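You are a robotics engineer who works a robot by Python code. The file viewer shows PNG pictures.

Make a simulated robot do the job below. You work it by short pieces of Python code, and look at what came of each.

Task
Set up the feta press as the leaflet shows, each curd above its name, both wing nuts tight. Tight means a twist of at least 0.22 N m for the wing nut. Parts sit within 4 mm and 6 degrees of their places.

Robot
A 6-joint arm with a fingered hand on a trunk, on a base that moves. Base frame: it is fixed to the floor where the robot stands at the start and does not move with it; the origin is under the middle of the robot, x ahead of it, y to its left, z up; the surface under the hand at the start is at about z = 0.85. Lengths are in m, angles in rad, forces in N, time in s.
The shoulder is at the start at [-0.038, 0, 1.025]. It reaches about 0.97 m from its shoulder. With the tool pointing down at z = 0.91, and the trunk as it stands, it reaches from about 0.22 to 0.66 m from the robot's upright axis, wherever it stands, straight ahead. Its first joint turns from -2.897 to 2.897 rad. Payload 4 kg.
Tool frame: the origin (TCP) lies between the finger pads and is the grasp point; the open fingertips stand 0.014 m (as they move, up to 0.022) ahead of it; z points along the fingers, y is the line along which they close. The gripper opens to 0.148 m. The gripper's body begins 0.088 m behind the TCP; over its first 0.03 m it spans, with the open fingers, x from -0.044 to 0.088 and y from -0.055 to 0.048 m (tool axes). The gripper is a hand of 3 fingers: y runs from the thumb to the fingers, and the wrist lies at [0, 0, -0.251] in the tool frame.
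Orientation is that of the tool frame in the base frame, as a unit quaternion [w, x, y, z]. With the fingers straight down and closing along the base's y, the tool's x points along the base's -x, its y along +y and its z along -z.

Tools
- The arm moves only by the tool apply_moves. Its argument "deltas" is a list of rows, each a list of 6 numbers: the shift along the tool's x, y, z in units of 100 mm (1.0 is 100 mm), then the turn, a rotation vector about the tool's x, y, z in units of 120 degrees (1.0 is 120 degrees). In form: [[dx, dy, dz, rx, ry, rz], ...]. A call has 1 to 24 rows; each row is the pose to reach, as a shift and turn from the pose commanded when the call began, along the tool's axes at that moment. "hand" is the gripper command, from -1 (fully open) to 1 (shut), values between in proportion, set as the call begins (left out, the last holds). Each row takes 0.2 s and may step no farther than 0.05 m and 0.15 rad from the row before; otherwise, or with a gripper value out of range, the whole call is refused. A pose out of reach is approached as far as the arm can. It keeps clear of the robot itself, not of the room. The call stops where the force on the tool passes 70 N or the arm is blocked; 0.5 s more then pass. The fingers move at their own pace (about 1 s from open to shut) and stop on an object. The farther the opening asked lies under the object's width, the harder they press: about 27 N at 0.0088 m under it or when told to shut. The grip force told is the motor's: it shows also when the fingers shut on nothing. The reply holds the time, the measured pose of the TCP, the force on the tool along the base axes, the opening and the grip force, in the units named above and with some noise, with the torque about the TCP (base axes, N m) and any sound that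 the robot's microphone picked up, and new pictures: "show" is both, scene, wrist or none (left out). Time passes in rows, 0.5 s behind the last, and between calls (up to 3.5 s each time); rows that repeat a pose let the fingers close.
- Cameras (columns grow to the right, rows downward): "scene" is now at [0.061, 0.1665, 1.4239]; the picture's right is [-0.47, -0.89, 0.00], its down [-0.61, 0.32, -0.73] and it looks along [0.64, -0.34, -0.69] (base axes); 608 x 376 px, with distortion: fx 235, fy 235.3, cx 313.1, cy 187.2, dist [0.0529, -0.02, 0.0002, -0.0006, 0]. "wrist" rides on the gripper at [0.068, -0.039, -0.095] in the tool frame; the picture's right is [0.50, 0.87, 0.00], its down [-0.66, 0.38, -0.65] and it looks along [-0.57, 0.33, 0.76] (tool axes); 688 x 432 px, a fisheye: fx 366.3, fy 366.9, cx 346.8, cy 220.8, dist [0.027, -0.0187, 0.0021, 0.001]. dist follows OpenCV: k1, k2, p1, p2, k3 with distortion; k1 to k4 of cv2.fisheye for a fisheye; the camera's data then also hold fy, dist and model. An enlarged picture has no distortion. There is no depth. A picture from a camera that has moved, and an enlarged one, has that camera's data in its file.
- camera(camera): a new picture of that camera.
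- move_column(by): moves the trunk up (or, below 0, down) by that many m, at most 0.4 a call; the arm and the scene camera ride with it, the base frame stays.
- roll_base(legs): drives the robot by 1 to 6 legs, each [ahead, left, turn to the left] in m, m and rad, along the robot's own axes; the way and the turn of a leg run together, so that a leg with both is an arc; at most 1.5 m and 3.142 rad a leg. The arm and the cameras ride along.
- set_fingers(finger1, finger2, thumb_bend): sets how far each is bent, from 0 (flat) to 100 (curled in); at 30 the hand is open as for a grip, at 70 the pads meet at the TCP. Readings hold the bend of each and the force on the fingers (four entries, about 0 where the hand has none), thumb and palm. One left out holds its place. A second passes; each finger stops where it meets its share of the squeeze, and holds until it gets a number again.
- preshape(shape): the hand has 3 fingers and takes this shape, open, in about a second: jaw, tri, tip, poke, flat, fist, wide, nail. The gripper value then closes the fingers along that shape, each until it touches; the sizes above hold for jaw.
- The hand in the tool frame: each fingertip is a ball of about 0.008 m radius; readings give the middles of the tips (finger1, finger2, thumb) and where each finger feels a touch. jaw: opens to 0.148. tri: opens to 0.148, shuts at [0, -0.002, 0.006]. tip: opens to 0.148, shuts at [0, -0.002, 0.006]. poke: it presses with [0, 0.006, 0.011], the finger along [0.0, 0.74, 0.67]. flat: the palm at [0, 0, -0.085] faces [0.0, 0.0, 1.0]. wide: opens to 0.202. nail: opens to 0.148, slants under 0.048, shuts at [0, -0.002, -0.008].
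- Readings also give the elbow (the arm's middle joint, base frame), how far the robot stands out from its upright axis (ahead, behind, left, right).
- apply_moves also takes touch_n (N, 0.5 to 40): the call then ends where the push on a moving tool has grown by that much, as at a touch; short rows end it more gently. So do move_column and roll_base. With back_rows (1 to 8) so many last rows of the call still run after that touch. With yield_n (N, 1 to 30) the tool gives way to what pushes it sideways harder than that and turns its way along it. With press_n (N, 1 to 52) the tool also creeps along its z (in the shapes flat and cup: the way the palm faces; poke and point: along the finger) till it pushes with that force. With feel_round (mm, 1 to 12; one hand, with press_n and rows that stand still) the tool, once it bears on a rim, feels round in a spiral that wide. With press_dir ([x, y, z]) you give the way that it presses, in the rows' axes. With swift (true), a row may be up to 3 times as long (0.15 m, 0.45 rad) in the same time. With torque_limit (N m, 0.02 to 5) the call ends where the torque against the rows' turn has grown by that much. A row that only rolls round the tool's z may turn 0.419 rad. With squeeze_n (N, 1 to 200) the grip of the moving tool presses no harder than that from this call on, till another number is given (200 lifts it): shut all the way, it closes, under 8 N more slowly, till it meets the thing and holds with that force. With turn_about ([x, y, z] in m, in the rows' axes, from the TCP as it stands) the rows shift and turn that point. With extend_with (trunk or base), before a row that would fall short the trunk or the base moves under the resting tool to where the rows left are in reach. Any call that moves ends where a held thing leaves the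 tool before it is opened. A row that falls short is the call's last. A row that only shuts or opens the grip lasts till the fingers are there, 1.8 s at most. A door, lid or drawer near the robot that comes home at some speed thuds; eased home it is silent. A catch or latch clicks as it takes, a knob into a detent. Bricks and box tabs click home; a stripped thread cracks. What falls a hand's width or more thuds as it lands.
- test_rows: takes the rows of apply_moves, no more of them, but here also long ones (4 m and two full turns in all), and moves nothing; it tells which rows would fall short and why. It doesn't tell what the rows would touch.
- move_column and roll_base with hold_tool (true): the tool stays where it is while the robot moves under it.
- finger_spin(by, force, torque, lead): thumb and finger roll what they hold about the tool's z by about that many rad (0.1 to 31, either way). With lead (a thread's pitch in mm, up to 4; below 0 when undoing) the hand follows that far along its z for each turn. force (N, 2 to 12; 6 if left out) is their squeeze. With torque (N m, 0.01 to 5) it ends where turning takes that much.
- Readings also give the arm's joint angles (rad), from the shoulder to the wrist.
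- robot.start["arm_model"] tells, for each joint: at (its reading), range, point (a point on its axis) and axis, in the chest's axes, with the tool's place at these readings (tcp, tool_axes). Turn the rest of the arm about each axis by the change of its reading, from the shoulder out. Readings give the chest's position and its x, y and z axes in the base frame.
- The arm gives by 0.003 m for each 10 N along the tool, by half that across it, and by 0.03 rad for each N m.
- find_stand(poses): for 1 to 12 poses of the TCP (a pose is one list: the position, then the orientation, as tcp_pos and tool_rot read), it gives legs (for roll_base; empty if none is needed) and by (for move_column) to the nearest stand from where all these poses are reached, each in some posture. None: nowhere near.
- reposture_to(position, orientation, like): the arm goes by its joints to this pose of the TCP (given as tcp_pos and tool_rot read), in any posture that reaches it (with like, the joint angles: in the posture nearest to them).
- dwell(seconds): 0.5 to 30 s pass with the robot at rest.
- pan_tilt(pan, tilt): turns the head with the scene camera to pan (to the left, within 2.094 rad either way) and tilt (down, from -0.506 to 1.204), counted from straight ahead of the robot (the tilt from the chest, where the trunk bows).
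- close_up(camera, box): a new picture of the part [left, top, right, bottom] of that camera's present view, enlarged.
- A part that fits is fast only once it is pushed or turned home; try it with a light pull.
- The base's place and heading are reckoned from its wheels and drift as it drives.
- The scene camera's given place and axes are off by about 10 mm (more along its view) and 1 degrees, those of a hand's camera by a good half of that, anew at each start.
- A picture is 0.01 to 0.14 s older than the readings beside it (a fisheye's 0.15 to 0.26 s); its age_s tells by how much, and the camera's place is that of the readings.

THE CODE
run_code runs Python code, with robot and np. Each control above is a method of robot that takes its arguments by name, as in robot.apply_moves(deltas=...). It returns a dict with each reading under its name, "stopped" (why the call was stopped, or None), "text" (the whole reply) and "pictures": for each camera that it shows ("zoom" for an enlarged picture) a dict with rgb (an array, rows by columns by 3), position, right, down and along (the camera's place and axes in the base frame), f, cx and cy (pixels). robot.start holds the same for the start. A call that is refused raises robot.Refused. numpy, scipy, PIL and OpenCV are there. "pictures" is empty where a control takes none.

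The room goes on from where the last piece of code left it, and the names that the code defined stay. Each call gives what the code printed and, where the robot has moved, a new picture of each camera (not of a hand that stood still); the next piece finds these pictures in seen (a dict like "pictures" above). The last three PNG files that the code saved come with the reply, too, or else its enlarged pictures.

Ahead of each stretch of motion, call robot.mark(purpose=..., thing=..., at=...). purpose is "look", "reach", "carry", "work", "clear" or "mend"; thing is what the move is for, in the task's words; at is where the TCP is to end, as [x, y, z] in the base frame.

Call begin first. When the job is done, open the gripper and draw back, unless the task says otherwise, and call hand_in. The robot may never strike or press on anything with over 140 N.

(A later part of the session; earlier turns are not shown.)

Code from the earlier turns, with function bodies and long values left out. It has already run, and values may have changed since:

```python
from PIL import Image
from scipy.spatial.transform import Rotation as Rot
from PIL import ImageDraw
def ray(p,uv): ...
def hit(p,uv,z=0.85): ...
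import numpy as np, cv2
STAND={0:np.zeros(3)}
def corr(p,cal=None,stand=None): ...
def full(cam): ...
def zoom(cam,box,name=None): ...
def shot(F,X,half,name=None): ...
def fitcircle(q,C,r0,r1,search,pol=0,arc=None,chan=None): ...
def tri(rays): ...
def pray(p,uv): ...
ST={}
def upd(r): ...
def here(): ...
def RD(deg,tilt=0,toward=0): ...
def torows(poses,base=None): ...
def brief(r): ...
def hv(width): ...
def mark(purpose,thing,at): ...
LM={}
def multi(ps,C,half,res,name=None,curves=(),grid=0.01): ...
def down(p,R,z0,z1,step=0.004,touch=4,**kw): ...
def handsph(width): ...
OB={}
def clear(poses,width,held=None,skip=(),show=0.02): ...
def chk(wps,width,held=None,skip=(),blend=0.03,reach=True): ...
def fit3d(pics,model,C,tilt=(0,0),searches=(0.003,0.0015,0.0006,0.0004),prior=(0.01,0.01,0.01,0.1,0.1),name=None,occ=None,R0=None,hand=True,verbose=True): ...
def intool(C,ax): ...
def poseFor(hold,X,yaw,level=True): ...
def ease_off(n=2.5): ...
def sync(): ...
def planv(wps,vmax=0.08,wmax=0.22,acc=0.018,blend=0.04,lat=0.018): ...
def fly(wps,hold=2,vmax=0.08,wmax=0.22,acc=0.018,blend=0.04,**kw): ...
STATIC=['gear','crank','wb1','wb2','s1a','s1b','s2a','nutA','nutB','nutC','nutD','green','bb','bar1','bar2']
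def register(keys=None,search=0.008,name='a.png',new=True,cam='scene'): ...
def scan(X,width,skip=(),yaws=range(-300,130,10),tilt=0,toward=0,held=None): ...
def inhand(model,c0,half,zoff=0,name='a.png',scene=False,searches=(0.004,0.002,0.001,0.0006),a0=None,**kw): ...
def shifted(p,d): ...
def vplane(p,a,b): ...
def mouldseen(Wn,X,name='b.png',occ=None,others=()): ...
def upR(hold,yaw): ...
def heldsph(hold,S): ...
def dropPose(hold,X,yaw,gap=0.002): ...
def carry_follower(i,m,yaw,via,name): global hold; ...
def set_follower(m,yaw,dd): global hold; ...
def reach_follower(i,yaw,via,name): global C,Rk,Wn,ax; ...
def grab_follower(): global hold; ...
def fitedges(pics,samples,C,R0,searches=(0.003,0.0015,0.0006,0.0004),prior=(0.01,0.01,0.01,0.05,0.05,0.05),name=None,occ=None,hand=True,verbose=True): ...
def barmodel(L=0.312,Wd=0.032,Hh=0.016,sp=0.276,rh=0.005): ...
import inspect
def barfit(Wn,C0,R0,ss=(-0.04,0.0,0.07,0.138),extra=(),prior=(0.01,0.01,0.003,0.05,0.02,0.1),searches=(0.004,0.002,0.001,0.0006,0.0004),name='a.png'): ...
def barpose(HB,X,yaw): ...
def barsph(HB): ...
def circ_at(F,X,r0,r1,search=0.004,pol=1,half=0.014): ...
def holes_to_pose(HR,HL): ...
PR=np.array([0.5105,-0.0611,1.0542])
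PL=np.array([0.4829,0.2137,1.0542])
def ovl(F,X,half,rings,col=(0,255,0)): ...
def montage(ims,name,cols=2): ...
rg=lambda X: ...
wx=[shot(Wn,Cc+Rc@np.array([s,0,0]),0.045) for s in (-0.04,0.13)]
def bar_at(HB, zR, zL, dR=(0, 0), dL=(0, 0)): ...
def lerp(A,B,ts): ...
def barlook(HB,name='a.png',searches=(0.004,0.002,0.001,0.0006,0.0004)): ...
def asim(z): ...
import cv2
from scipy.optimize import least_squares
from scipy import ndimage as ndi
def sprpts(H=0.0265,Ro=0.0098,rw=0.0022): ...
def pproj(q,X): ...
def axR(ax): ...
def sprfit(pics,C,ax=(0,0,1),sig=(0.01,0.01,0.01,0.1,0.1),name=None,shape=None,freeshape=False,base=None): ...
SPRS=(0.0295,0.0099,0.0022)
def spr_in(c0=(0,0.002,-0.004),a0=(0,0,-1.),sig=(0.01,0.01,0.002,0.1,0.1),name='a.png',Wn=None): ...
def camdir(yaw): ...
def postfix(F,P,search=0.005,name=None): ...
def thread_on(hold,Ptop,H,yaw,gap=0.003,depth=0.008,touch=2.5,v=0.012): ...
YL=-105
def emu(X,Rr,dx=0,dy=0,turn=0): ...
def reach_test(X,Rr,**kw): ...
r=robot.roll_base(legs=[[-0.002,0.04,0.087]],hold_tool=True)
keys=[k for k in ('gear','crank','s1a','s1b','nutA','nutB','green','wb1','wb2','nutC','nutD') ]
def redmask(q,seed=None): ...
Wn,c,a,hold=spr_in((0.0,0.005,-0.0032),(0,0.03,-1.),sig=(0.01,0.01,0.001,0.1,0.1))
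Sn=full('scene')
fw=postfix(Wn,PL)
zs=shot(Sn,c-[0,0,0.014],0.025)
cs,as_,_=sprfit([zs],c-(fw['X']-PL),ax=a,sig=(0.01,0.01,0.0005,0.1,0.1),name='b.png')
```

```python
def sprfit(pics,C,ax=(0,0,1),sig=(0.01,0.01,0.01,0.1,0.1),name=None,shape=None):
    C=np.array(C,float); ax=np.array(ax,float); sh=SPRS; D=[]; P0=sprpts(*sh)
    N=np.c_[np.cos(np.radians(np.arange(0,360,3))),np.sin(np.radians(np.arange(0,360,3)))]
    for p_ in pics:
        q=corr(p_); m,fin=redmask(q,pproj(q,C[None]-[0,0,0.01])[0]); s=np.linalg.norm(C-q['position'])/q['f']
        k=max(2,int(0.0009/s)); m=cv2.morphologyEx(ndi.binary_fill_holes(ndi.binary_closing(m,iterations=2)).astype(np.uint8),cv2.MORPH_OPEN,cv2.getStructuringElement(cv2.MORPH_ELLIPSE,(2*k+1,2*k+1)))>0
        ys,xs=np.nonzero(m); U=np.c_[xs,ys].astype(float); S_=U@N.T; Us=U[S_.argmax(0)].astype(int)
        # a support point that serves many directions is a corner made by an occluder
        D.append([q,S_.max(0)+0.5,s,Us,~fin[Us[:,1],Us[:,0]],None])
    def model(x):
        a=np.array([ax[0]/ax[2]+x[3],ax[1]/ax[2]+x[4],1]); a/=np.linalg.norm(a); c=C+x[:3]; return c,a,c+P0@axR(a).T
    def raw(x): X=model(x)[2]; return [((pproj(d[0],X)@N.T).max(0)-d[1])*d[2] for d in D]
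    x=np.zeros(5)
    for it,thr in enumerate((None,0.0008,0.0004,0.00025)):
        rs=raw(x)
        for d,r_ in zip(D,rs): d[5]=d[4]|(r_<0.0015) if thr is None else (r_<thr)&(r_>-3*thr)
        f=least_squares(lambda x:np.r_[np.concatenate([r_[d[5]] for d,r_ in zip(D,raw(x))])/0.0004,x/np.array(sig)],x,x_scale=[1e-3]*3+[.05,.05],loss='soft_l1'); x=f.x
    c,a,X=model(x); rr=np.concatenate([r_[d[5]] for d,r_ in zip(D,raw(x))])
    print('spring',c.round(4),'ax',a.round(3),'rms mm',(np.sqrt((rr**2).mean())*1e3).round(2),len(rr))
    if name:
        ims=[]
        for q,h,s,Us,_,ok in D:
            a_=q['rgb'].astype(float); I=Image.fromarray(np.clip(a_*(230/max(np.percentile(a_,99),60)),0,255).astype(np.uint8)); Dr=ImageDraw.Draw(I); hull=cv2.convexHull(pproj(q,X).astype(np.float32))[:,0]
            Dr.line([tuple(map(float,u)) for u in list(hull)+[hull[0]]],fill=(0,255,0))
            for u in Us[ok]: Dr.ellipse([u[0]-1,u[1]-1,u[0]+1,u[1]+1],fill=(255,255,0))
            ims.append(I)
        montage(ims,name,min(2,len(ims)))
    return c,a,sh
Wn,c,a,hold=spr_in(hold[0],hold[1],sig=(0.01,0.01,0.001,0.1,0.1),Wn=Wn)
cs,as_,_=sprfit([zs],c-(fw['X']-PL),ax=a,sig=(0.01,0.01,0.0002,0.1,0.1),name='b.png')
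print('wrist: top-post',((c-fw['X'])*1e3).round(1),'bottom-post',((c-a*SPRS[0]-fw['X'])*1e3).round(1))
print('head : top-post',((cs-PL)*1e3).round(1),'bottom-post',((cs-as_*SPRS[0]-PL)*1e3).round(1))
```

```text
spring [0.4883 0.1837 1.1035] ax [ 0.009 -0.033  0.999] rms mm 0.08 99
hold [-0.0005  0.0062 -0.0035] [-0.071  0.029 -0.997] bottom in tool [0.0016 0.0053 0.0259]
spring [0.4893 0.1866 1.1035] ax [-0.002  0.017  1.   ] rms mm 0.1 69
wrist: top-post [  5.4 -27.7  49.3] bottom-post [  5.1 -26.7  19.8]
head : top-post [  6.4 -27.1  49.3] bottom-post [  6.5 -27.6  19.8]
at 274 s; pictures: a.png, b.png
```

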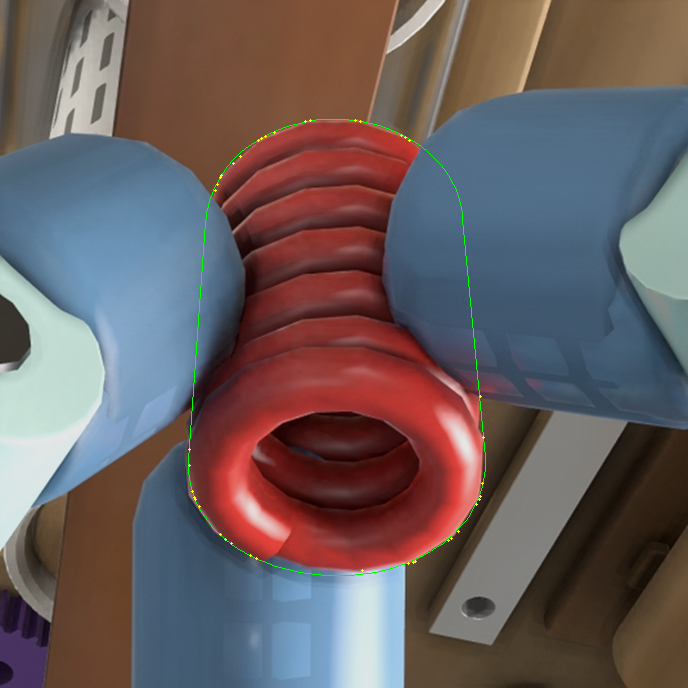

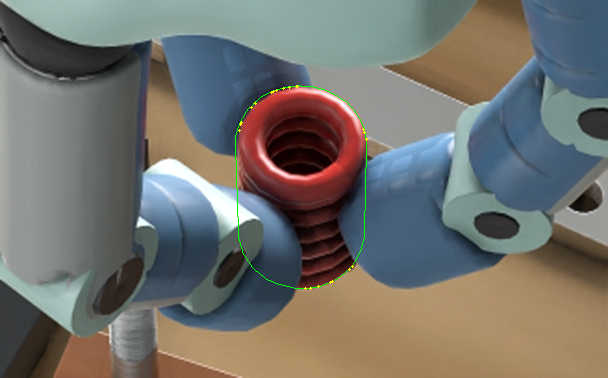

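```python
am=a+as_; am/=np.linalg.norm(am); bot=c-a*SPRS[0]
hold=intool(bot+am*SPRS[0],am); Pt=np.r_[bot[:2]-np.array([0.0056,-0.0271]),PL[2]]
p,R=here(); pa,Ra=poseFor(hold,Pt+[0,0,SPRS[0]+0.003],YL)
poses=lerp((p,R),(pa+[0,0,0.007],Ra),[0.2,0.5,0.8,0.95])+[(pa+[0,0,0.004],Ra)]+[(pa-[0,0,d],Ra) for d in (0,0.003,0.006,0.009,0.012)]
print(robot.test_rows(deltas=torows(poses))['text'])
r=upd(robot.apply_moves(deltas=torows(poses),touch_n=2.5)); brief(r); print(poses[-1][0])
```

```text
every row is in reach
fingertips at the last pose, as now bent (base frame): [[0.485, 0.23, 1.066], [0.477, 0.203, 1.067], [0.462, 0.22, 1.066]]
t276.9 p[0.4762 0.2124 1.0712] yaw-105.0 tilt3.1 F[0.8, 0.8, -0.8] M[0.01, 0.0, -0.03] w0.0145 ff8.0 [7.5, 7.9, 0.0, 0.0, 3.6, 0.1] stop=None touch: [[0.0116, 0.0082, 0.0052], [-0.0078, 0.0072, 0.0041], [-0.0001, -0.0049, 0.0049]] joints allow a turn about the tool's z of: [1.571, -4.189]
[0.4767871  0.21295361 1.07104113]
at 277 s; pictures: scene, wrist
```

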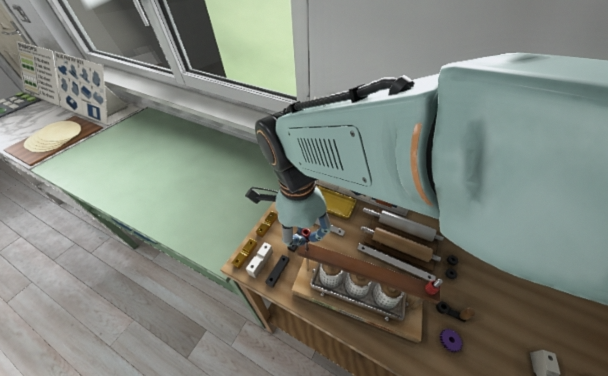

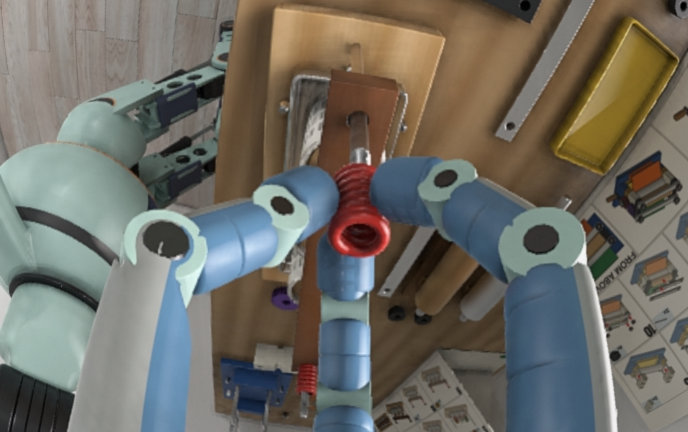

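```python
p,R=here()
r=down(p,R,p[2]-0.005,1.0252,step=0.005,touch=2.5)
Sn=full('scene')
zs=shot(Sn,np.r_[PL[:2],1.015],0.035); zr=shot(Sn,np.r_[PR[:2],1.015],0.035); Wn=sync(); zw=shot(Wn,np.r_[PL[:2],1.015],0.03)
montage([asim(zs),asim(zr),asim(zw)],'a.png',2)
print(OB['backwall'],OB['green'],OB['leaf'],OB['leaf2'],OB['orange'])
```

```text
t279.4 p[0.4764 0.2143 1.025 ] yaw-105.0 tilt3.1 F[-0.4, 0.3, 0.3] M[-0.01, -0.04, -0.01] w0.0146 ff7.9 [7.9, 8.3, 0.1, 0.1, 3.3, 0.0] stop=None touch: [[0.0102, 0.0072, 0.0049], [-0.0079, 0.0063, 0.0051], [0.0, -0.005, 0.0044]] joints allow a turn about the tool's z of: [1.571, -4.189]
('wall', (-1, 0.022, 0), -1.001) ('box', 0.89, -0.105, 0, 0.06, 0.04, 0.85, 0.95) ('leaf', array([ 0.77422092, -0.46      ,  0.85      ]), array([ 0.00155403, -0.99999879,  0.        ]), array([0.49779152, 0.00077359, 0.86729637]), 0.215) ('leaf', array([0.80422092, 0.21      , 0.85      ]), array([ 0.00155403, -0.99999879,  0.        ]), array([0.49779152, 0.00077359, 0.86729637]), 0.215) ('box', 0.66, -0.56, -5, 0.07, 0.03, 0.85, 0.93)
at 279 s; pictures: scene, wrist, a.png
```

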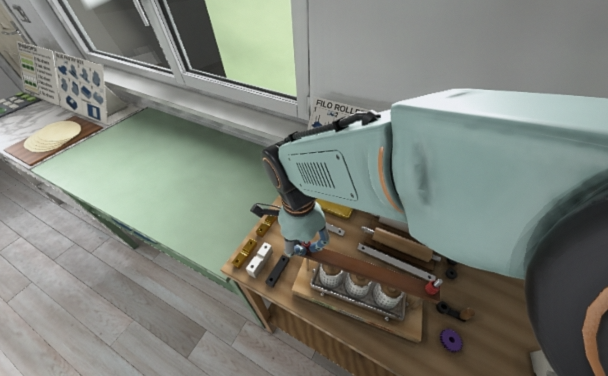

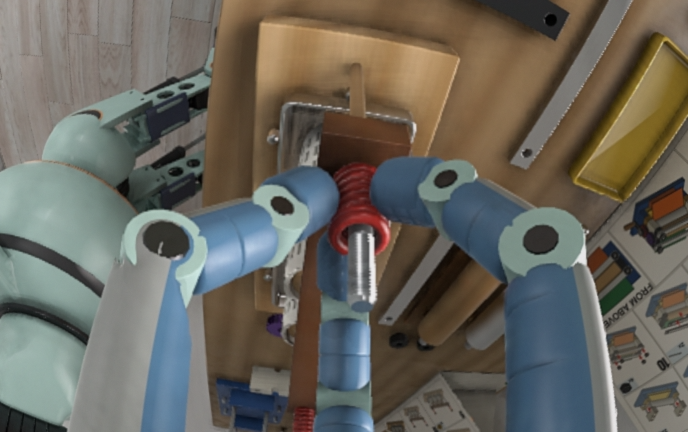

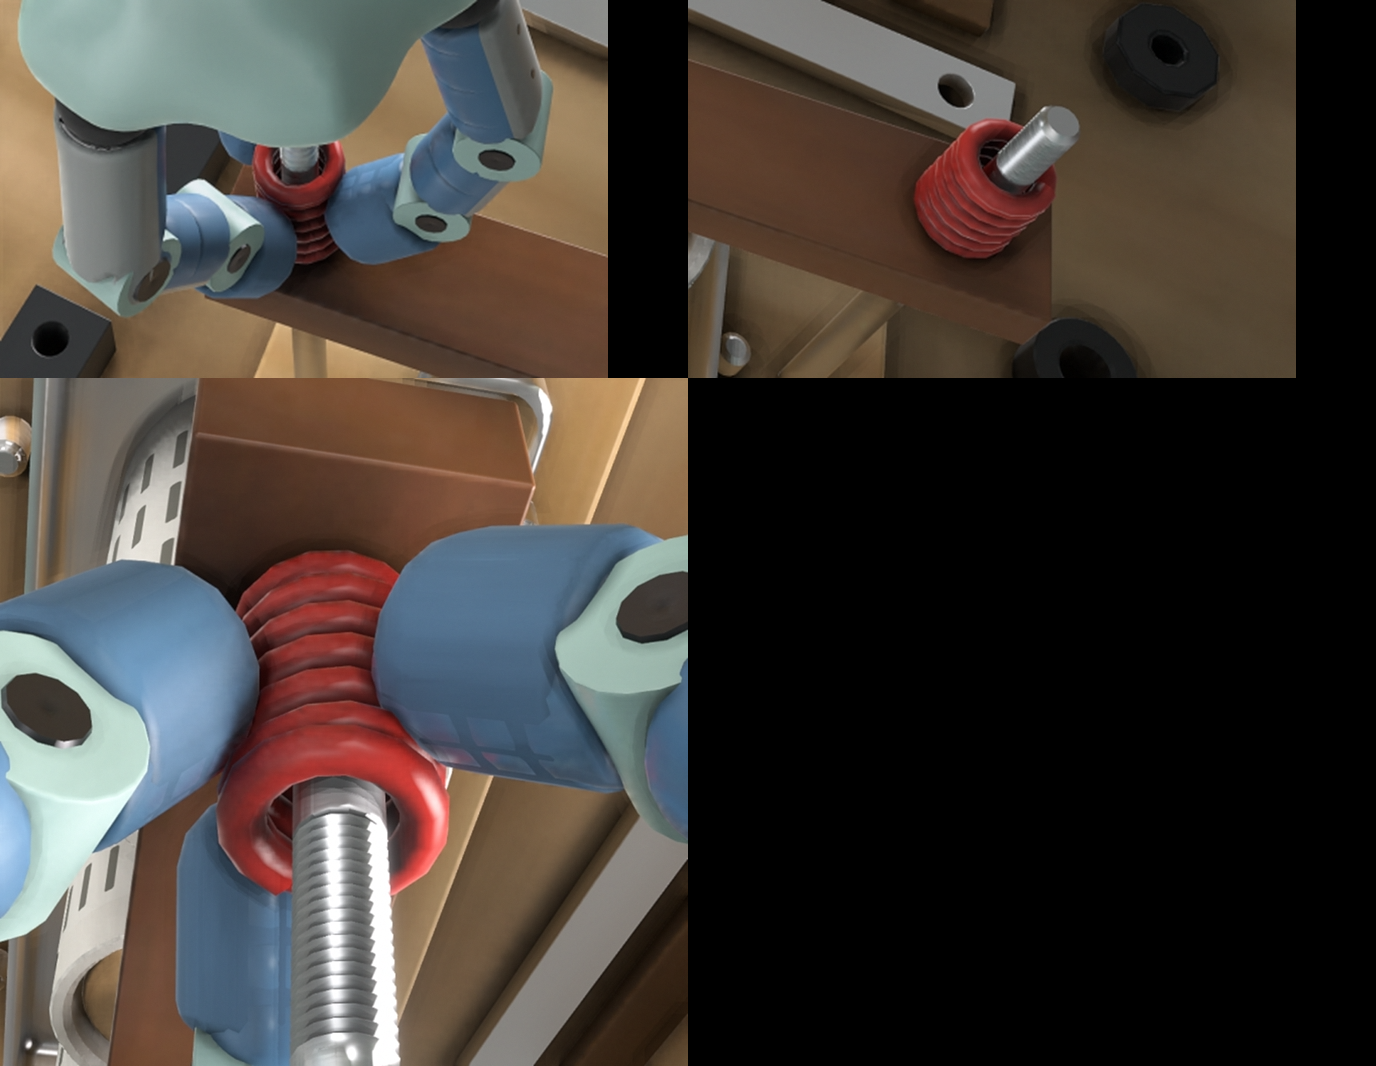

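```python
q=corr(zw); fw=postfix(Wn,PL,0.004); Pp=fw['X']; d=q['position']-Pp; d[2]=0; d/=np.linalg.norm(d)
zs_=np.arange(1.028,1.0525,0.00002); g=q['rgb'].astype(float).mean(2); prof=0
for ang in (-40,-25,-10,10):
    dd=Rot.from_euler('z',ang,degrees=True).apply(d); U=pproj(q,np.c_[np.tile(Pp[:2]+dd[:2]*0.0038,(len(zs_),1)),zs_]); v=ndi.map_coordinates(g,[U[:,1],U[:,0]],order=1,mode='nearest'); v=v-ndi.gaussian_filter1d(v,50)
    sel=(zs_>1.036)&(zs_<1.049); ps=np.arange(0.0008,0.0025,0.00001); am_=[abs((v[sel]*np.exp(2j*np.pi*zs_[sel]/p_)).sum()) for p_ in ps]; print(ang,ps[np.argmax(am_)])
W1=np.array(LM['wash1']); W2=np.array(LM['wash2'])
print('w2'); scan(np.r_[W2[:2],0.866],0.04,(),np.arange(-240,0,15))
for tl in (0,4,8,12):
    print('w1',tl); scan(np.r_[W1[:2],0.866],0.04,(),np.arange(-135,-44,10),tilt=tl,toward=0)
```

```text
post seen [-0.64  1.1   0.  ] 0.00293 0.66
-40 0.001230000000000001
-25 0.001230000000000001
-10 0.001240000000000001
10 0.001220000000000001
w2
-240:8orange -225:-3orange -210:-11orange -195:-15orange -180:-16orange -165:-13orange -150:-6orange -135:4orange -120:8orange -105:-3orange -90:-11orange -75:-15orange -60:-16orange -45:-13orange -30:-6orange -15:4orange
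w1 0
-135:-22backwall -125:-18backwall -115:-13backwall -105:-6backwall -95:-1backwall -85:-1backwall -75:-8backwall -65:-14backwall -55:-19backwall -45:-22backwall
w1 4
-135:-18backwall -125:-14backwall -115:-9backwall -105:-7leaf -95:-7leaf -85:-7leaf -75:-7leaf -65:-11backwall -55:-16backwall -45:-19backwall
w1 8
-135:-14backwall -125:-11backwall -115:-8leaf -105:-8leaf -95:-8leaf -85:-8leaf -75:-9green -65:-8leaf -55:-12backwall -45:-15backwall
w1 12
-135:-10backwall -125:-8leaf -115:-8leaf -105:-8leaf -95:-10green -85:-13green -75:-15green -65:-8leaf -55:-8leaf -45:-11backwall
at 279 s; pictures: 1018_zoom.png
```

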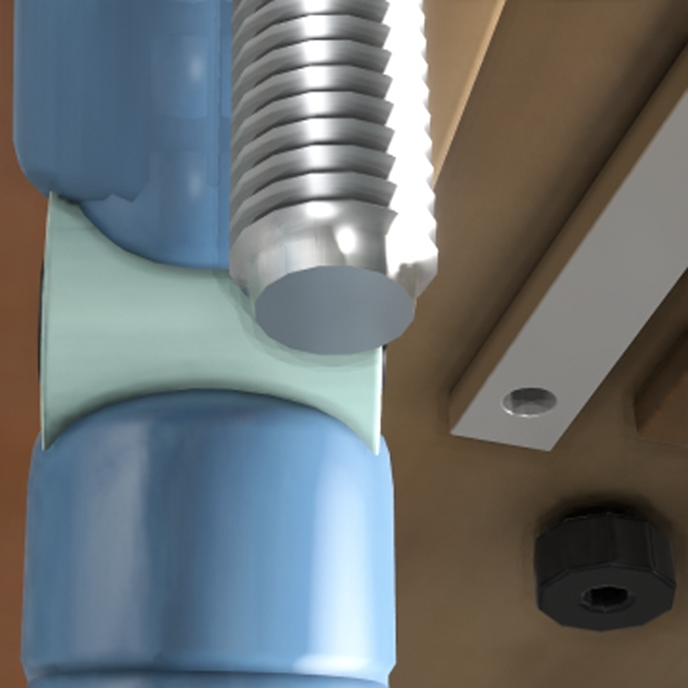

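```python
OB['spL']=('cyl',float(PL[0]),float(PL[1]),0.01,0.999,1.029)
p,R=here()
mark('clear','spring',p+[0.003,-0.01,0.075])
r=fly([(p+[0,0,0.05],R),(p+[0.003,-0.01,0.075],RD(-102))],hold=0,pre=1,hand=hv(0.05))
mark('reach','washer',np.r_[W2[:2],0.865])
r=upd(robot.preshape(shape='nail')); print(r['text'])
```

```text
rows 5 k 1 t281.6 p[0.48   0.2034 1.1001] yaw-102.0 tilt0.1 F[0.2, -0.2, -0.2] M[0.0, -0.03, -0.02] w0.0508 ff0.0 [0.0, 0.0, 0.1, 0.1, 0.0, 0.0] stop=None joints allow a turn about the tool's z of: [1.745, -4.189]
t: 282.6
tcp_pos: [0.4751, 0.2079, 1.0999]
tool_rot: [0.0, 0.776, 0.631, -0.001]
wrist_force: [-0.1, 0.3, 0.5]
moment: [-0.05, -0.01, 0.0]
width: 0.14
finger_force: 0.0
shape: nail
bend: [31.0, 31.0, 32.0]
finger forces: [0.0, 0.0, 0.0, 0.1, 0.1, 0.0]
fingertips: [[0.0699, 0.0402, 0.0054], [-0.07, 0.0397, 0.0056], [0.0001, -0.0813, 0.0075]]
joint angles: [-0.86, 0.188, 0.0, 1.765, -0.112, 1.107, 1.21]
elbow: [0.3008, -0.0655, 1.4696]
trunk travel left (down, up): [-0.274, 0.043]
robot x, y, heading: [0.213, -0.1535, 0.097]
stands out: [0.368, 0.279, 0.441, 0.26]
chest position: [0.1602, -0.1594, 1.1282]
chest axes: [[0.9863, 0.0967, -0.1335], [-0.0976, 0.9952, 0.0], [0.1328, 0.013, 0.9911]]
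head pan, tilt: [0.349, 0.85]
at 283 s; pictures: scene, wrist
```

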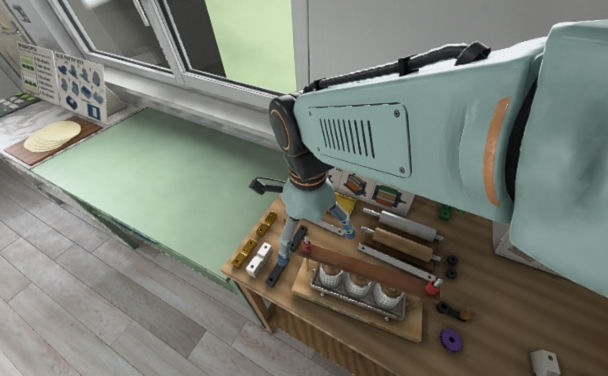

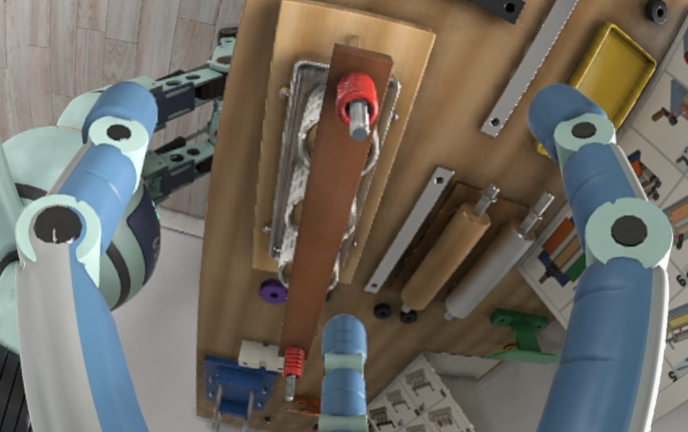

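```python
p,R=here(); Rk=RD(-5)
wps=[(np.array([0.53,0.03,1.115]),RD(-85)),(np.array([0.63,-0.50,1.07]),RD(-20)),(np.r_[W2[:2],1.0],Rk),(np.r_[W2[:2],0.945],Rk)]
chk(wps,0.06); print(hv(0.038))
```

```text
clear mm (of 117): {}
every row is in reach
0.4864864864864865
at 283 s; pictures: scene, wrist
```

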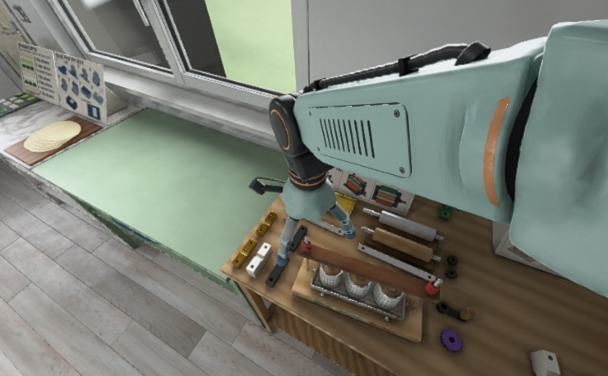

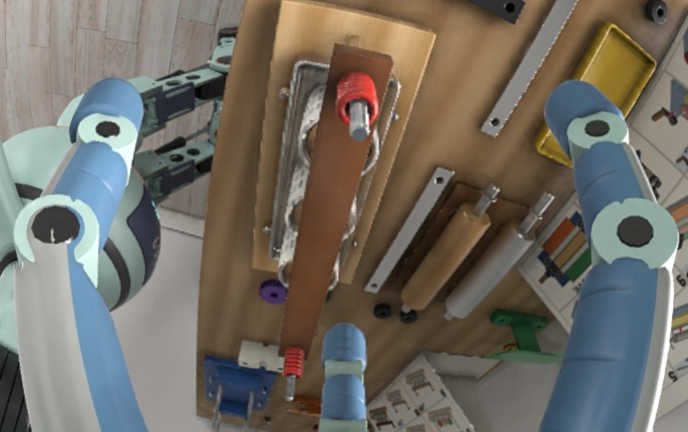

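```python
r=fly(wps,hold=2,hand=hv(0.038)); print(r['text'])
```

```text
rows 20 k 1 t286.7 p[ 0.6473 -0.6415  0.9451] yaw-4.7 tilt0.1 F[0.2, 0.0, -0.2] M[-0.01, -0.01, 0.01] w0.0384 ff0.0 [0.0, 0.1, 0.1, 0.1, 0.1, 0.0] stop=None mean force: [0.5, 0.08, -0.29] joints allow a turn about the tool's z of: [5.236, -0.524]
t: 286.7
tcp_pos: [0.6476, -0.6358, 0.9451]
tool_rot: [0.0, 0.038, 0.999, -0.001]
wrist_force: [0.2, 0.0, -0.2]
mean force: [0.5, 0.08, -0.29]
moment: [-0.01, -0.01, 0.01]
width: 0.0384
finger_force: 0.0
shape: nail
bend: [64.0, 64.0, 53.0]
finger forces: [0.0, 0.1, 0.1, 0.1, 0.1, 0.0]
fingertips: [[0.024, 0.0124, -0.0079], [-0.0226, 0.0125, -0.0082], [0.0007, -0.0267, -0.008]]
joint angles: [0.92, 0.895, 0.0, 1.012, 0.113, 1.152, -2.354]
elbow: [0.4306, -0.3845, 1.302]
joints allow a turn about the tool's z of: [5.236, -0.524]
trunk travel left (down, up): [-0.274, 0.043]
robot x, y, heading: [0.213, -0.1535, 0.097]
stands out: [0.461, 0.279, 0.362, 0.597]
chest position: [0.1602, -0.1594, 1.1282]
chest axes: [[0.9863, 0.0967, -0.1335], [-0.0976, 0.9952, 0.0], [0.1328, 0.013, 0.9911]]
head pan, tilt: [0.349, 0.85]
at 287 s; pictures: scene, wrist
```

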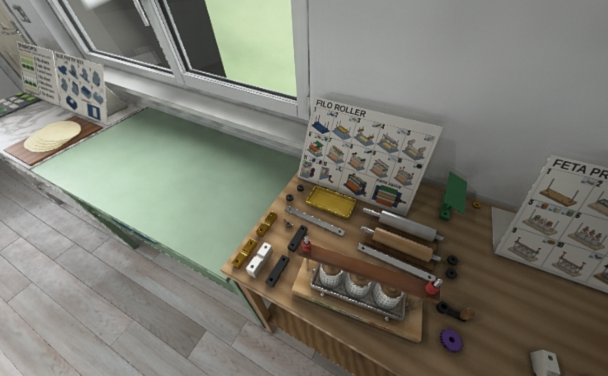

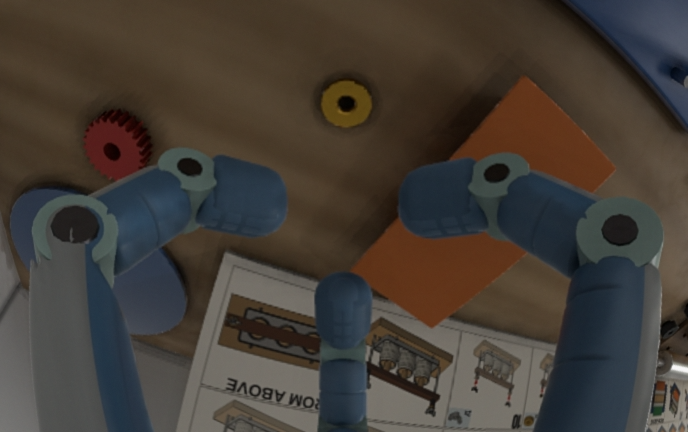

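```python
Wn=sync(); p,R=here(); WN2=Wn
zwa=shot(Wn,W2,0.02); zo=shot(Wn,np.array([0.66,-0.57,0.87]),0.085)
f1=zoom('wrist',[380,110,688,418],'z1.png'); f2=zoom('wrist',[0,110,308,418],'z2.png')
def bright(z,k=99):
    a_=z['rgb'].astype(float); return Image.fromarray(np.clip(a_*(235/max(np.percentile(a_,k),40)),0,255).astype(np.uint8))
montage([bright(zwa),bright(zo),bright(f1),bright(f2)],'a.png',2); bright(wx[1]).save('b.png')
import os
for n_ in ('z1.png','z2.png'): os.remove(n_)
print(corr(wx[1])['position'],corr(zo)['position'])
```

```text
[0.46522415 0.14058191 1.14270017] [ 0.57830422 -0.6721978   1.03098404]
at 287 s; pictures: a.png, b.png
```

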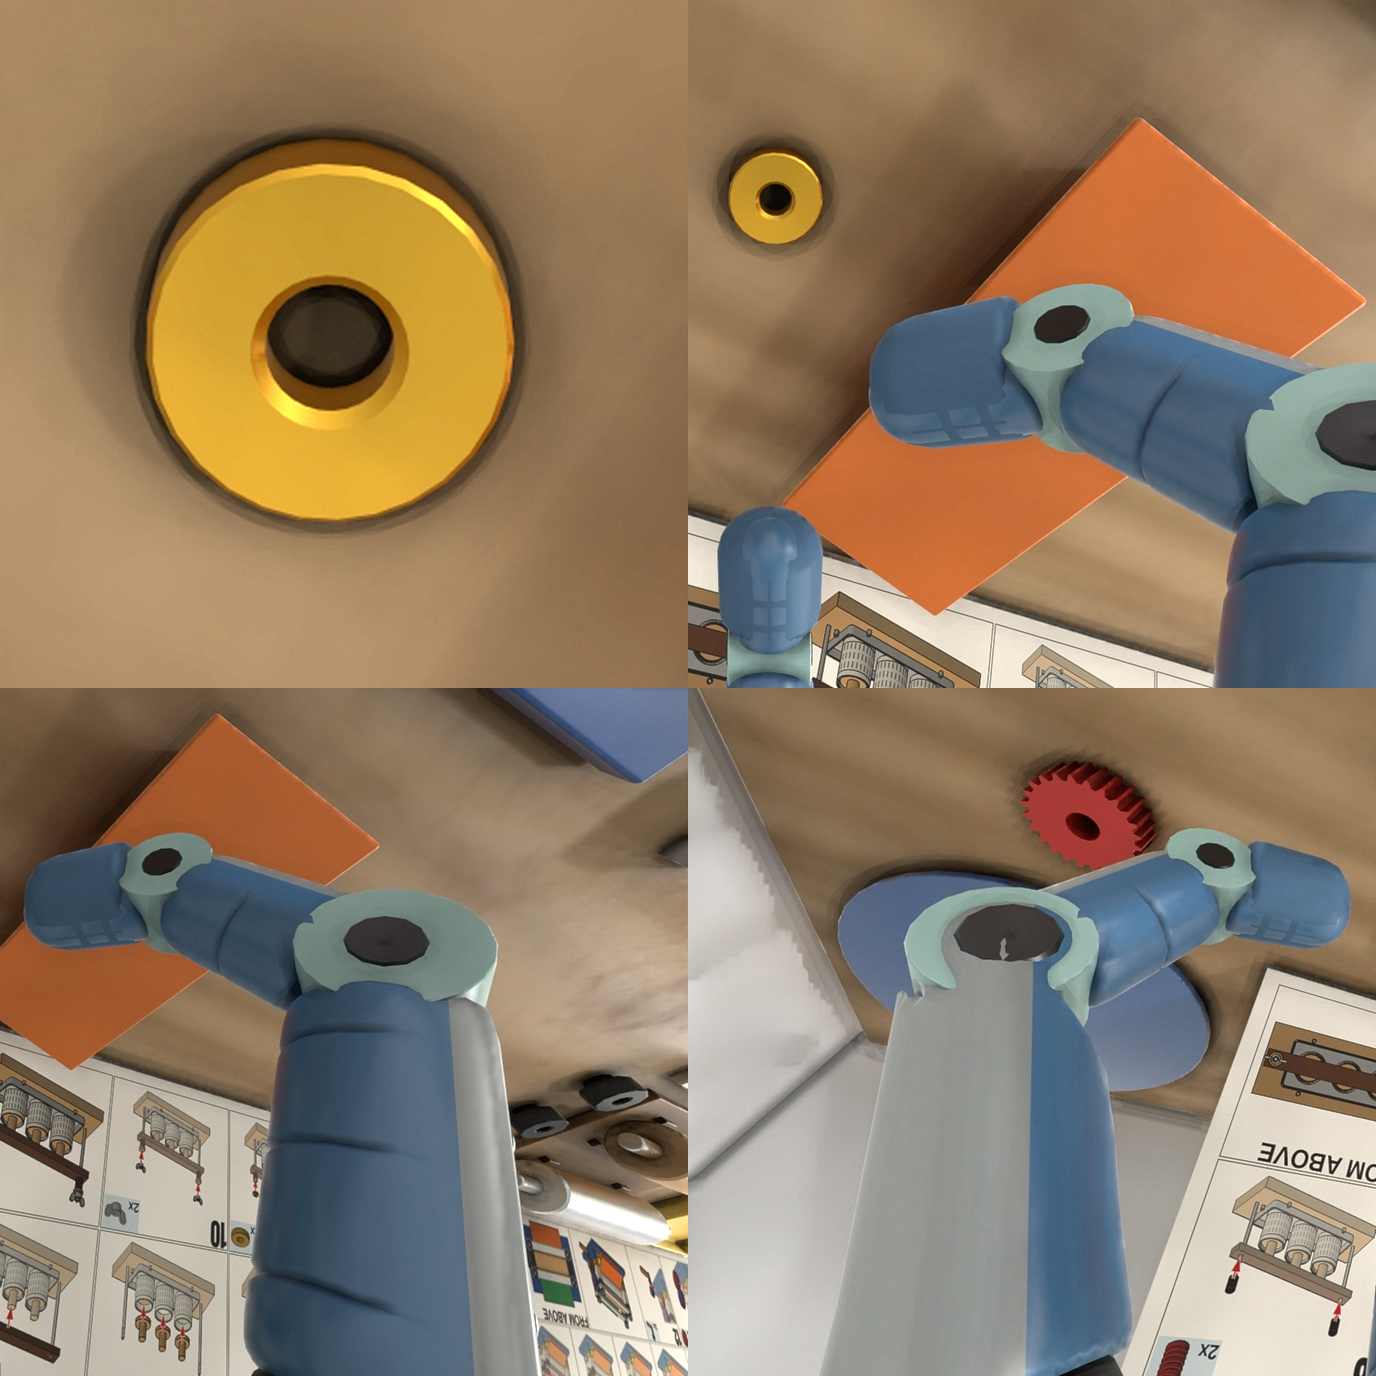

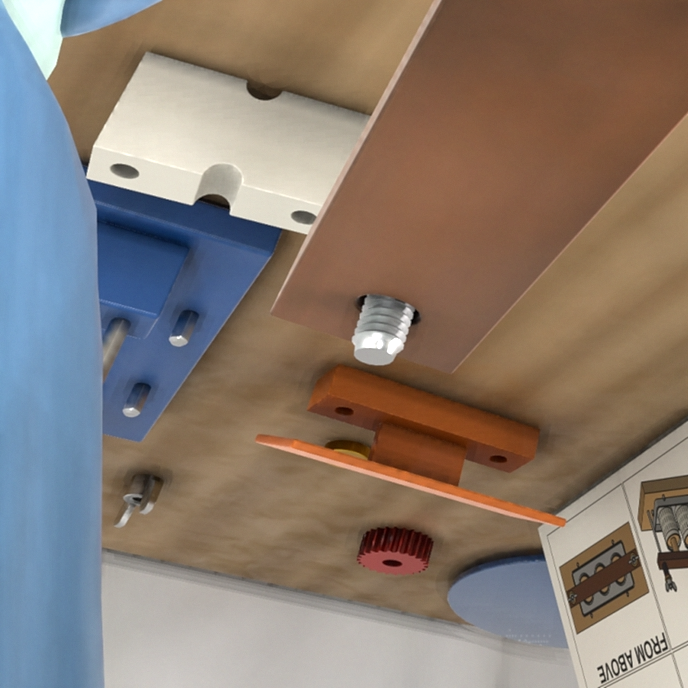

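```python
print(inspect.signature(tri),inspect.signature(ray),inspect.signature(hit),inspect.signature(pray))
def rayof(z,u):
    q=corr(z); d=q['along']+q['right']*(u[0]-q['cx'])/q['f']+q['down']*(u[1]-q['cy'])/q['f']; return q['position'],d/np.linalg.norm(d)
def tri2(obs):
    A=np.zeros((3,3)); b=np.zeros(3); rs=[rayof(z,u) for z,u in obs]
    for o,d in rs: M=np.eye(3)-np.outer(d,d); A+=M; b+=M@o
    X=np.linalg.solve(A,b); return X,[round(float(np.linalg.norm(np.cross(X-o,d)))*1e3,1) for o,d in rs]
for k,(u1,u2) in {'A':((452,118),(295,441)),'B':((678,300),(257,438)),'C':((247,614),(565,521))}.items(): X,e=tri2([(zo,u1),(wx[1],u2)]); print(k,X.round(4),e)
for z_ in (0.88,0.89,0.90): o,d=rayof(zo,(95,500)); print('D',(o+d*(z_-o[2])/d[2]).round(4))
# finger joints: rays met with the finger's side plane
def onplane(z,u,ang,off):
    o,d=rayof(z,u); o=R.T@(o-p); d=R.T@d; e=np.array([np.cos(np.radians(ang)),np.sin(np.radians(ang)),0]); n=np.array([-e[1],e[0],0]); 
    if n@o<0: n=-n
    X=o+d*(off-n@o)/(n@d); return round(float(X@e),4),round(float(X[2]),4)
for off in (0.009,0.0105):
    print('f1 dip',onplane(f1,(162,862-688),30,off),'pip',onplane(f1,(386,938-688),30,off+0.0005),'pip rim',onplane(f1,(497,945-688),30,off+0.0005),'dip rim',onplane(f1,(165,833-688),30,off))
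    print('th dip',onplane(f2,(1215-688,856-688),-90,off),'pip',onplane(f2,(1008-688,932-688),-90,off+0.0005))
print('tip front',onplane(f1,(25,905-688),30,0),onplane(f2,(1350-688,895-688),-90,0),'tip low',onplane(f1,(70,848-688),30,0.003))
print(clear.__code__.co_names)
```

```text
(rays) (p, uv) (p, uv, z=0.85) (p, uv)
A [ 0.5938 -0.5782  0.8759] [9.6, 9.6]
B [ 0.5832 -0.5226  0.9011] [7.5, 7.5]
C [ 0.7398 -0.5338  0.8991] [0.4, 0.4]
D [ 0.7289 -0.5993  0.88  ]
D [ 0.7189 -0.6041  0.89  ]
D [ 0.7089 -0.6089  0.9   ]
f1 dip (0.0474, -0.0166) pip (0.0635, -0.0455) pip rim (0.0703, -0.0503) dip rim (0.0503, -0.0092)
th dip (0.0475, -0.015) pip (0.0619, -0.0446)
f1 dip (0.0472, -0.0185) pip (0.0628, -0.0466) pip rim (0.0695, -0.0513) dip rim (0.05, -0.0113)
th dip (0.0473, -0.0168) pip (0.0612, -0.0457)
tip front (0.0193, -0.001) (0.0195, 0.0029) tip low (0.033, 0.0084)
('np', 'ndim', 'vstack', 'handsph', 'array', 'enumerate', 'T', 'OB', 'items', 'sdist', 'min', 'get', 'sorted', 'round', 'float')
at 287 s; pictures: none, as the robot has not moved
```

```python
for k,(u1,u2) in {'A':((452,118),(257,438)),'B':((678,300),(295,441))}.items(): X,e=tri2([(zo,u1),(wx[1],u2)]); print(k,X.round(4),e)
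print(handsph(0.04).round(3)[:40],len(handsph(0.04)))
q=corr(zwa)
for r0,r1 in ((0.0119,0.0126),(0.0127,0.0134),(0.005,0.006),(0.004,0.0048)):
    f=fitcircle(q,W2,r0,r1,0.003,pol=0); print(f['X'].round(4),round(f['r'],5),round(f['score'],2))
multi([zwa],W2,0.016,0.00004,'a.png',grid=0.002)
```

```text
A [ 0.5849 -0.5816  0.8782] [0.7, 0.7]
B [ 0.5913 -0.5175  0.8989] [0.4, 0.4]
[[ 0.    -0.038 -0.092  0.012]
 [ 0.    -0.043 -0.081  0.012]
 [ 0.    -0.047 -0.07   0.012]
 [ 0.    -0.052 -0.059  0.012]
 [ 0.    -0.056 -0.048  0.012]
 [ 0.    -0.056 -0.048  0.012]
 [ 0.    -0.052 -0.041  0.012]
 [ 0.    -0.048 -0.033  0.012]
 [ 0.    -0.043 -0.026  0.012]
 [ 0.    -0.039 -0.018  0.012]
 [ 0.    -0.039 -0.018  0.011]
 [ 0.    -0.037 -0.013  0.011]
 [ 0.    -0.035 -0.008  0.011]
 [ 0.    -0.033 -0.003  0.011]
 [ 0.    -0.03   0.002  0.011]
 [ 0.    -0.034 -0.1    0.022]
 [ 0.    -0.034 -0.12   0.022]
 [ 0.033  0.019 -0.092  0.012]
 [ 0.037  0.021 -0.081  0.012]
 [ 0.041  0.024 -0.07   0.012]
 [ 0.045  0.026 -0.059  0.012]
 [ 0.049  0.028 -0.048  0.012]
 [ 0.049  0.028 -0.048  0.012]
 [ 0.045  0.026 -0.041  0.012]
 [ 0.041  0.024 -0.033  0.012]
 [ 0.037  0.022 -0.026  0.012]
 [ 0.034  0.019 -0.018  0.012]
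 [ 0.034  0.019 -0.018  0.011]
 [ 0.032  0.018 -0.013  0.011]
 [ 0.03   0.017 -0.008  0.011]
 [ 0.028  0.016 -0.003  0.011]
 [ 0.026  0.015  0.002  0.011]
 [ 0.029  0.017 -0.1    0.022]
 [ 0.029  0.017 -0.12   0.022]
 [-0.033  0.019 -0.092  0.012]
 [-0.037  0.021 -0.081  0.012]
 [-0.041  0.024 -0.07   0.012]
 [-0.045  0.026 -0.059  0.012]
 [-0.049  0.028 -0.048  0.012]
 [-0.049  0.028 -0.048  0.012]] 63
[ 0.644  -0.6425  0.8557] 0.01277 0.97
[ 0.644  -0.6425  0.8557] 0.01275 0.98
[ 0.6439 -0.6425  0.8557] 0.00465 0.84
[ 0.6441 -0.6425  0.8557] 0.00453 0.97
at 287 s; pictures: a.png
```

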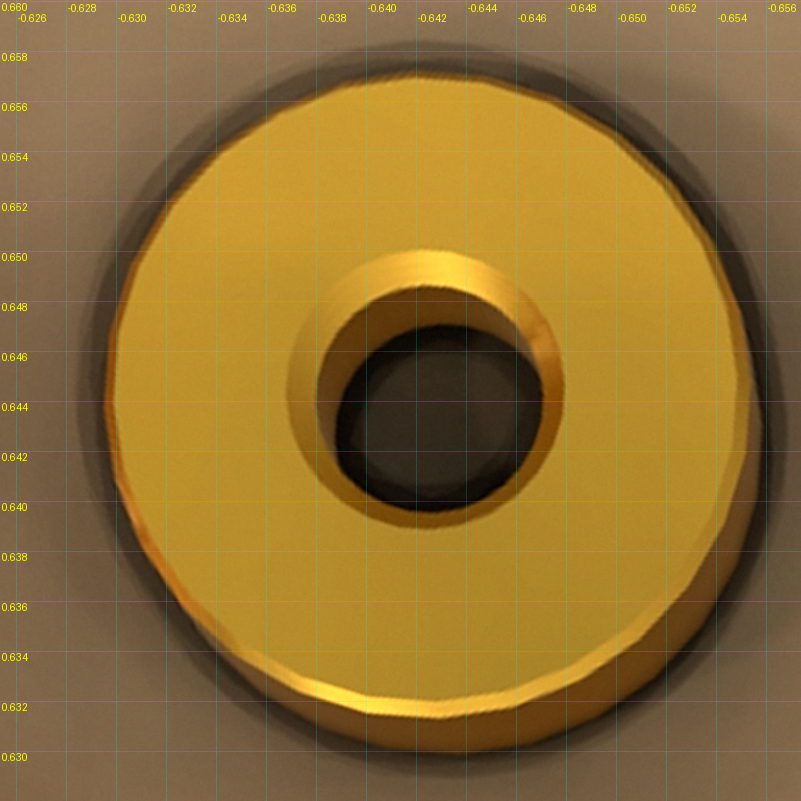

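```python
_handsph=handsph
def handsph(width):
    S=_handsph(width)
    if ST['r'].get('shape')!='nail' or width>0.048: return S
    dr=(width-0.038)/2; ch=[(0.038,-0.092),(0.0625+0.4*dr,-0.046),(0.047+0.85*dr,-0.017),(0.0267+dr,-0.008)]; out=[]
    for ang in (-90,30,150):
        e=np.array([np.cos(np.radians(ang)),np.sin(np.radians(ang))])
        for (a_,b_),rad in zip(zip(ch[:-1],ch[1:]),(0.012,0.0115,0.0105)):
            for t in np.linspace(0,1,5): rr,zz=np.array(a_)*(1-t)+np.array(b_)*t; out.append([*(e*rr),zz,rad])
        out+=[[*(e*0.034),-0.1,0.022],[*(e*0.034),-0.12,0.022]]
    return np.vstack([out,S[51:]])
print(_handsph(0.04)[51:].round(3))
del OB['orange']
A_,B_,C_=np.array([0.5849,-0.5816,0.8782]),np.array([0.5913,-0.5175,0.8989]),np.array([0.7398,-0.5338,0.8991]); ex_=C_-B_; yaw_=np.degrees(np.arctan2(ex_[1],ex_[0]))
for i,t in enumerate((0.125,0.375,0.625,0.875)):
    c_=A_+(B_-A_)*t+ex_/2; OB[f'orange{i}']=('box',c_[0],c_[1],yaw_,0.076,0.0085,0.85,A_[2]+(B_[2]-A_[2])*(t+0.125)+0.001)
WASH=[(0.0128,-0.0005,'all'),(0.00453,-0.001,'all'),(0.00555,0,'all'),(0.0128,-0.0045,'near')]
cw,aw=fit3d([zwa],WASH,np.array([0.644,-0.6425,0.8555]),searches=(0.0006,0.0004,0.0003),prior=(0.01,0.01,0.003,1e-4,1e-4),name='a.png')
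print(cw,R.T@(cw-p))
scan(np.r_[cw[:2],0.852],0.038,(),np.arange(-20,10,3))
```

```text
[[ 0.     0.    -0.125  0.046]
 [ 0.     0.    -0.145  0.046]
 [ 0.     0.    -0.165  0.046]
 [ 0.     0.    -0.185  0.046]
 [ 0.     0.    -0.205  0.046]
 [ 0.     0.    -0.225  0.046]
 [ 0.     0.    -0.245  0.046]
 [ 0.     0.    -0.265  0.046]
 [ 0.     0.    -0.285  0.046]
 [ 0.074 -0.043 -0.105  0.021]
 [ 0.061 -0.035 -0.117  0.014]
 [ 0.048 -0.028 -0.126  0.014]]
code139:22: RuntimeWarning: invalid value encountered in divide
  ax=np.array(ax,float); ax/=np.linalg.norm(ax); k=np.cross([0,0,1.],ax); s=np.linalg.norm(k); return Rot.from_rotvec(k/max(s,1e-12)*np.arcsin(min(s,1))).as_matrix()
fit3d: too few edges
Traceback (most recent call last):
  File "code171", line 18, in <module>
    cw,aw=fit3d([zwa],WASH,np.array([0.644,-0.6425,0.8555]),searches=(0.0006,0.0004,0.0003),prior=(0.01,0.01,0.003,1e-4,1e-4),name='a.png')
          ~~~~~^^^^^^^^^^^^^^^^^^^^^^^^^^^^^^^^^^^^^^^^^^^^^^^^^^^^^^^^^^^^^^^^^^^^^^^^^^^^^^^^^^^^^^^^^^^^^^^^^^^^^^^^^^^^^^^^^^^^^^^^^^^^
UnboundLocalError: cannot access local variable 'res' where it is not associated with a value
at 287 s; pictures: none, as the robot has not moved
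```

```python
import types,dis,re
def gl(code):
    s={i.argval for i in dis.get_instructions(code) if i.opname=='LOAD_GLOBAL'}
    for c_ in code.co_consts:
        if isinstance(c_,types.CodeType): s|=gl(c_)
    return s
G=globals(); num=lambda f:int((re.findall(r'\d+',f.__code__.co_filename) or [999])[0])
old={k:f for k,f in G.items() if isinstance(f,types.FunctionType) and f.__code__.co_filename.startswith('code') and num(f)<117}
used={}
for k,f in old.items():
    for n_ in gl(f.__code__): used.setdefault(n_,[]).append(k)
for n_,ks in sorted(used.items()):
    v=G.get(n_)
    if isinstance(v,types.FunctionType):
        if v.__code__.co_filename.startswith('code') and num(v)>=117: print('FUNC',n_,ks)
    elif v is not None and not isinstance(v,(types.ModuleType,type)): print(n_,type(v).__name__,ks[:5])
```

```text
AM dict ['fk_chest']
C ndarray ['reach_follower', 'grab_follower']
CAL dict ['toolray']
CUR dict ['register']
FO dict ['reach_follower']
FOL list ['carry_follower', 'set_follower', 'reach_follower', 'grab_follower']
GROUPS list ['guess']
HF list ['carry_follower']
LM dict ['guess', 'pressframe', 'register', 'carry_follower']
LZ dict ['guess']
MO dict ['carry_follower', 'set_follower']
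MOULD list ['mouldseen']
OB dict ['carry_follower']
OBS list ['addobs', 'prune', 'guess']
PC ndarray ['trayTarget']
PCAM ndarray ['toolpose', 'toolray']
PEG dict ['pressframe']
PEGM list ['relfix']
PY float64 ['trayTarget']
RC ndarray ['toolpose', 'toolray']
Rk ndarray ['reach_follower', 'grab_follower']
ST dict ['sync', 'shiftpose', 'ease_off', 'dropPose']
STAND dict ['register']
STATIC list ['register']
Wn dict ['reach_follower']
ax ndarray ['reach_follower']
hold tuple ['carry_follower', 'set_follower', 'grab_follower']
robot Robot ['down', 'ease_off']
tc ndarray ['trayTarget']
tu ndarray ['trayTarget']
at 287 s; pictures: none, as the robot has not moved
```

```python
fs_={k:f for k,f in G.items() if isinstance(f,types.FunctionType)}
byfile={}
for k,f in fs_.items(): byfile.setdefault(f.__code__.co_filename,[]).append(k)
print({k:v for k,v in byfile.items() if not k.startswith('code')})
used={}
for k,f in fs_.items():
    fn=f.__code__.co_filename
    if fn.startswith('code') and num(f)>=117: continue
    for n_ in gl(f.__code__): used.setdefault(n_,[]).append(k)
for n_,ks in sorted(used.items()):
    v=G.get(n_)
    if isinstance(v,types.FunctionType):
        if v.__code__.co_filename.startswith('code') and num(v)>=117: print('FUNC',n_,ks)
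    elif v is not None and not isinstance(v,(types.ModuleType,type)): print(n_,type(v).__name__,ks[:5])
```

```text
AM dict ['fk_chest']
C ndarray ['f', 'reach_follower', 'grab_follower']
CAL dict ['corr', 'ba', 'toolray']
CUR dict ['tag', 'w2b', 'here', 'register']
FO dict ['reach_follower']
FOL list ['f', 'carry_follower', 'set_follower', 'reach_follower', 'grab_follower']
GROUPS list ['ba', 'guess']
HF list ['carry_follower']
LM dict ['ba', 'leafmatch', 'guess', 'pressframe', 'register']
LOOSE dict ['ba']
LZ dict ['guess']
MO dict ['carry_follower', 'set_follower']
MOULD list ['mouldseen']
OB dict ['clear', 'carry_follower']
OBS list ['addobs', 'ba', 'leafmatch', 'prune', 'guess']
PC ndarray ['trayTarget', 'pf']
PCAM ndarray ['toolpose', 'toolray']
PEG dict ['pressframe']
PEGM list ['relfix']
PLANE dict ['leafframe', 'ba']
PY float64 ['trayTarget', 'pf']
RC ndarray ['toolpose', 'toolray']
Rk ndarray ['f', 'reach_follower', 'grab_follower']
ST dict ['upd', 'here', 'tipsw', 'sync', 'handworld']
STAND dict ['Dmat', 'ba', 'register']
STATIC list ['register']
VD dict ['ba']
Wn dict ['reach_follower']
ZFIX dict ['ba']
ax ndarray ['reach_follower']
FUNC axR ['fit3d']
FUNC handsph ['clear', 'handworld']
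hold tuple ['f', 'carry_follower', 'set_follower', 'grab_follower']
robot Robot ['zoom', 'full', 'go', 'test', 'grip']
tc ndarray ['trayTarget']
tu ndarray ['trayTarget']
at 287 s; pictures: none, as the robot has not moved
```

```python
ins=list(dis.get_instructions(fit3d))
def showuse(code):
    ins=list(dis.get_instructions(code))
    for i,x in enumerate(ins):
        if x.argval=='axR': print([(y.opname,y.argrepr) for y in ins[i:i+9]])
    for c_ in code.co_consts:
        if isinstance(c_,types.CodeType): showuse(c_)
showuse(fit3d.__code__)
def axR(t):
    t=np.array(t,float)
    if len(t)==2: return Rot.from_rotvec([t[0],t[1],0]).as_matrix()
    t=t/np.linalg.norm(t); k=np.cross([0,0,1.],t); s=np.linalg.norm(k); return Rot.from_rotvec(k/max(s,1e-12)*np.arcsin(min(s,1))).as_matrix()
cw,aw=fit3d([zwa],WASH,np.array([0.644,-0.6425,0.8555]),searches=(0.0006,0.0004,0.0003),prior=(0.01,0.01,0.003,0.05,0.05),name='a.png')
print(cw,aw,R.T@(cw-p))
scan(np.r_[cw[:2],0.852],0.038,(),np.arange(-20,10,3))
```

```text
[('LOAD_GLOBAL', 'axR + NULL'), ('LOAD_FAST', 'x'), ('LOAD_CONST', '3'), ('LOAD_CONST', '5'), ('BINARY_SLICE', ''), ('CALL', ''), ('LOAD_DEREF', 'R0'), ('BINARY_OP', '@'), ('STORE_FAST', 'Rr')]
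[('LOAD_GLOBAL', 'axR + NULL'), ('LOAD_FAST', 'x'), ('LOAD_CONST', '3'), ('LOAD_CONST', '5'), ('BINARY_SLICE', ''), ('CALL', ''), ('LOAD_DEREF', 'R0'), ('BINARY_OP', '@'), ('LOAD_CONST', 'None')]
[('LOAD_GLOBAL', 'axR + NULL'), ('LOAD_FAST', 'x'), ('LOAD_CONST', '3'), ('LOAD_CONST', '5'), ('BINARY_SLICE', ''), ('CALL', ''), ('LOAD_DEREF', 'R0'), ('BINARY_OP', '@'), ('LOAD_ATTR', 'T')]
fit [ 0.6437 -0.6427  0.8576] tilt deg [0.9 0.5] n 320 med mm 0.03 {('w', 0): (96, 0.01), ('w', 1): (95, -0.02), ('w', 2): (91, -0.03), ('w', 3): (38, 0.16)}
[ 0.64373933 -0.64265019  0.85760884] [0.01619226 0.0091207  0.9998273 ] [ 0.00334647 -0.00125172  0.087654  ]
-20:3orange0 -17:5orange0 -14:8orange0 -11:10orange0 -8:12orange0 -5:13orange0 -2:10orange0 1:8orange0 4:6orange0 7:4orange0
at 287 s; pictures: a.png
```

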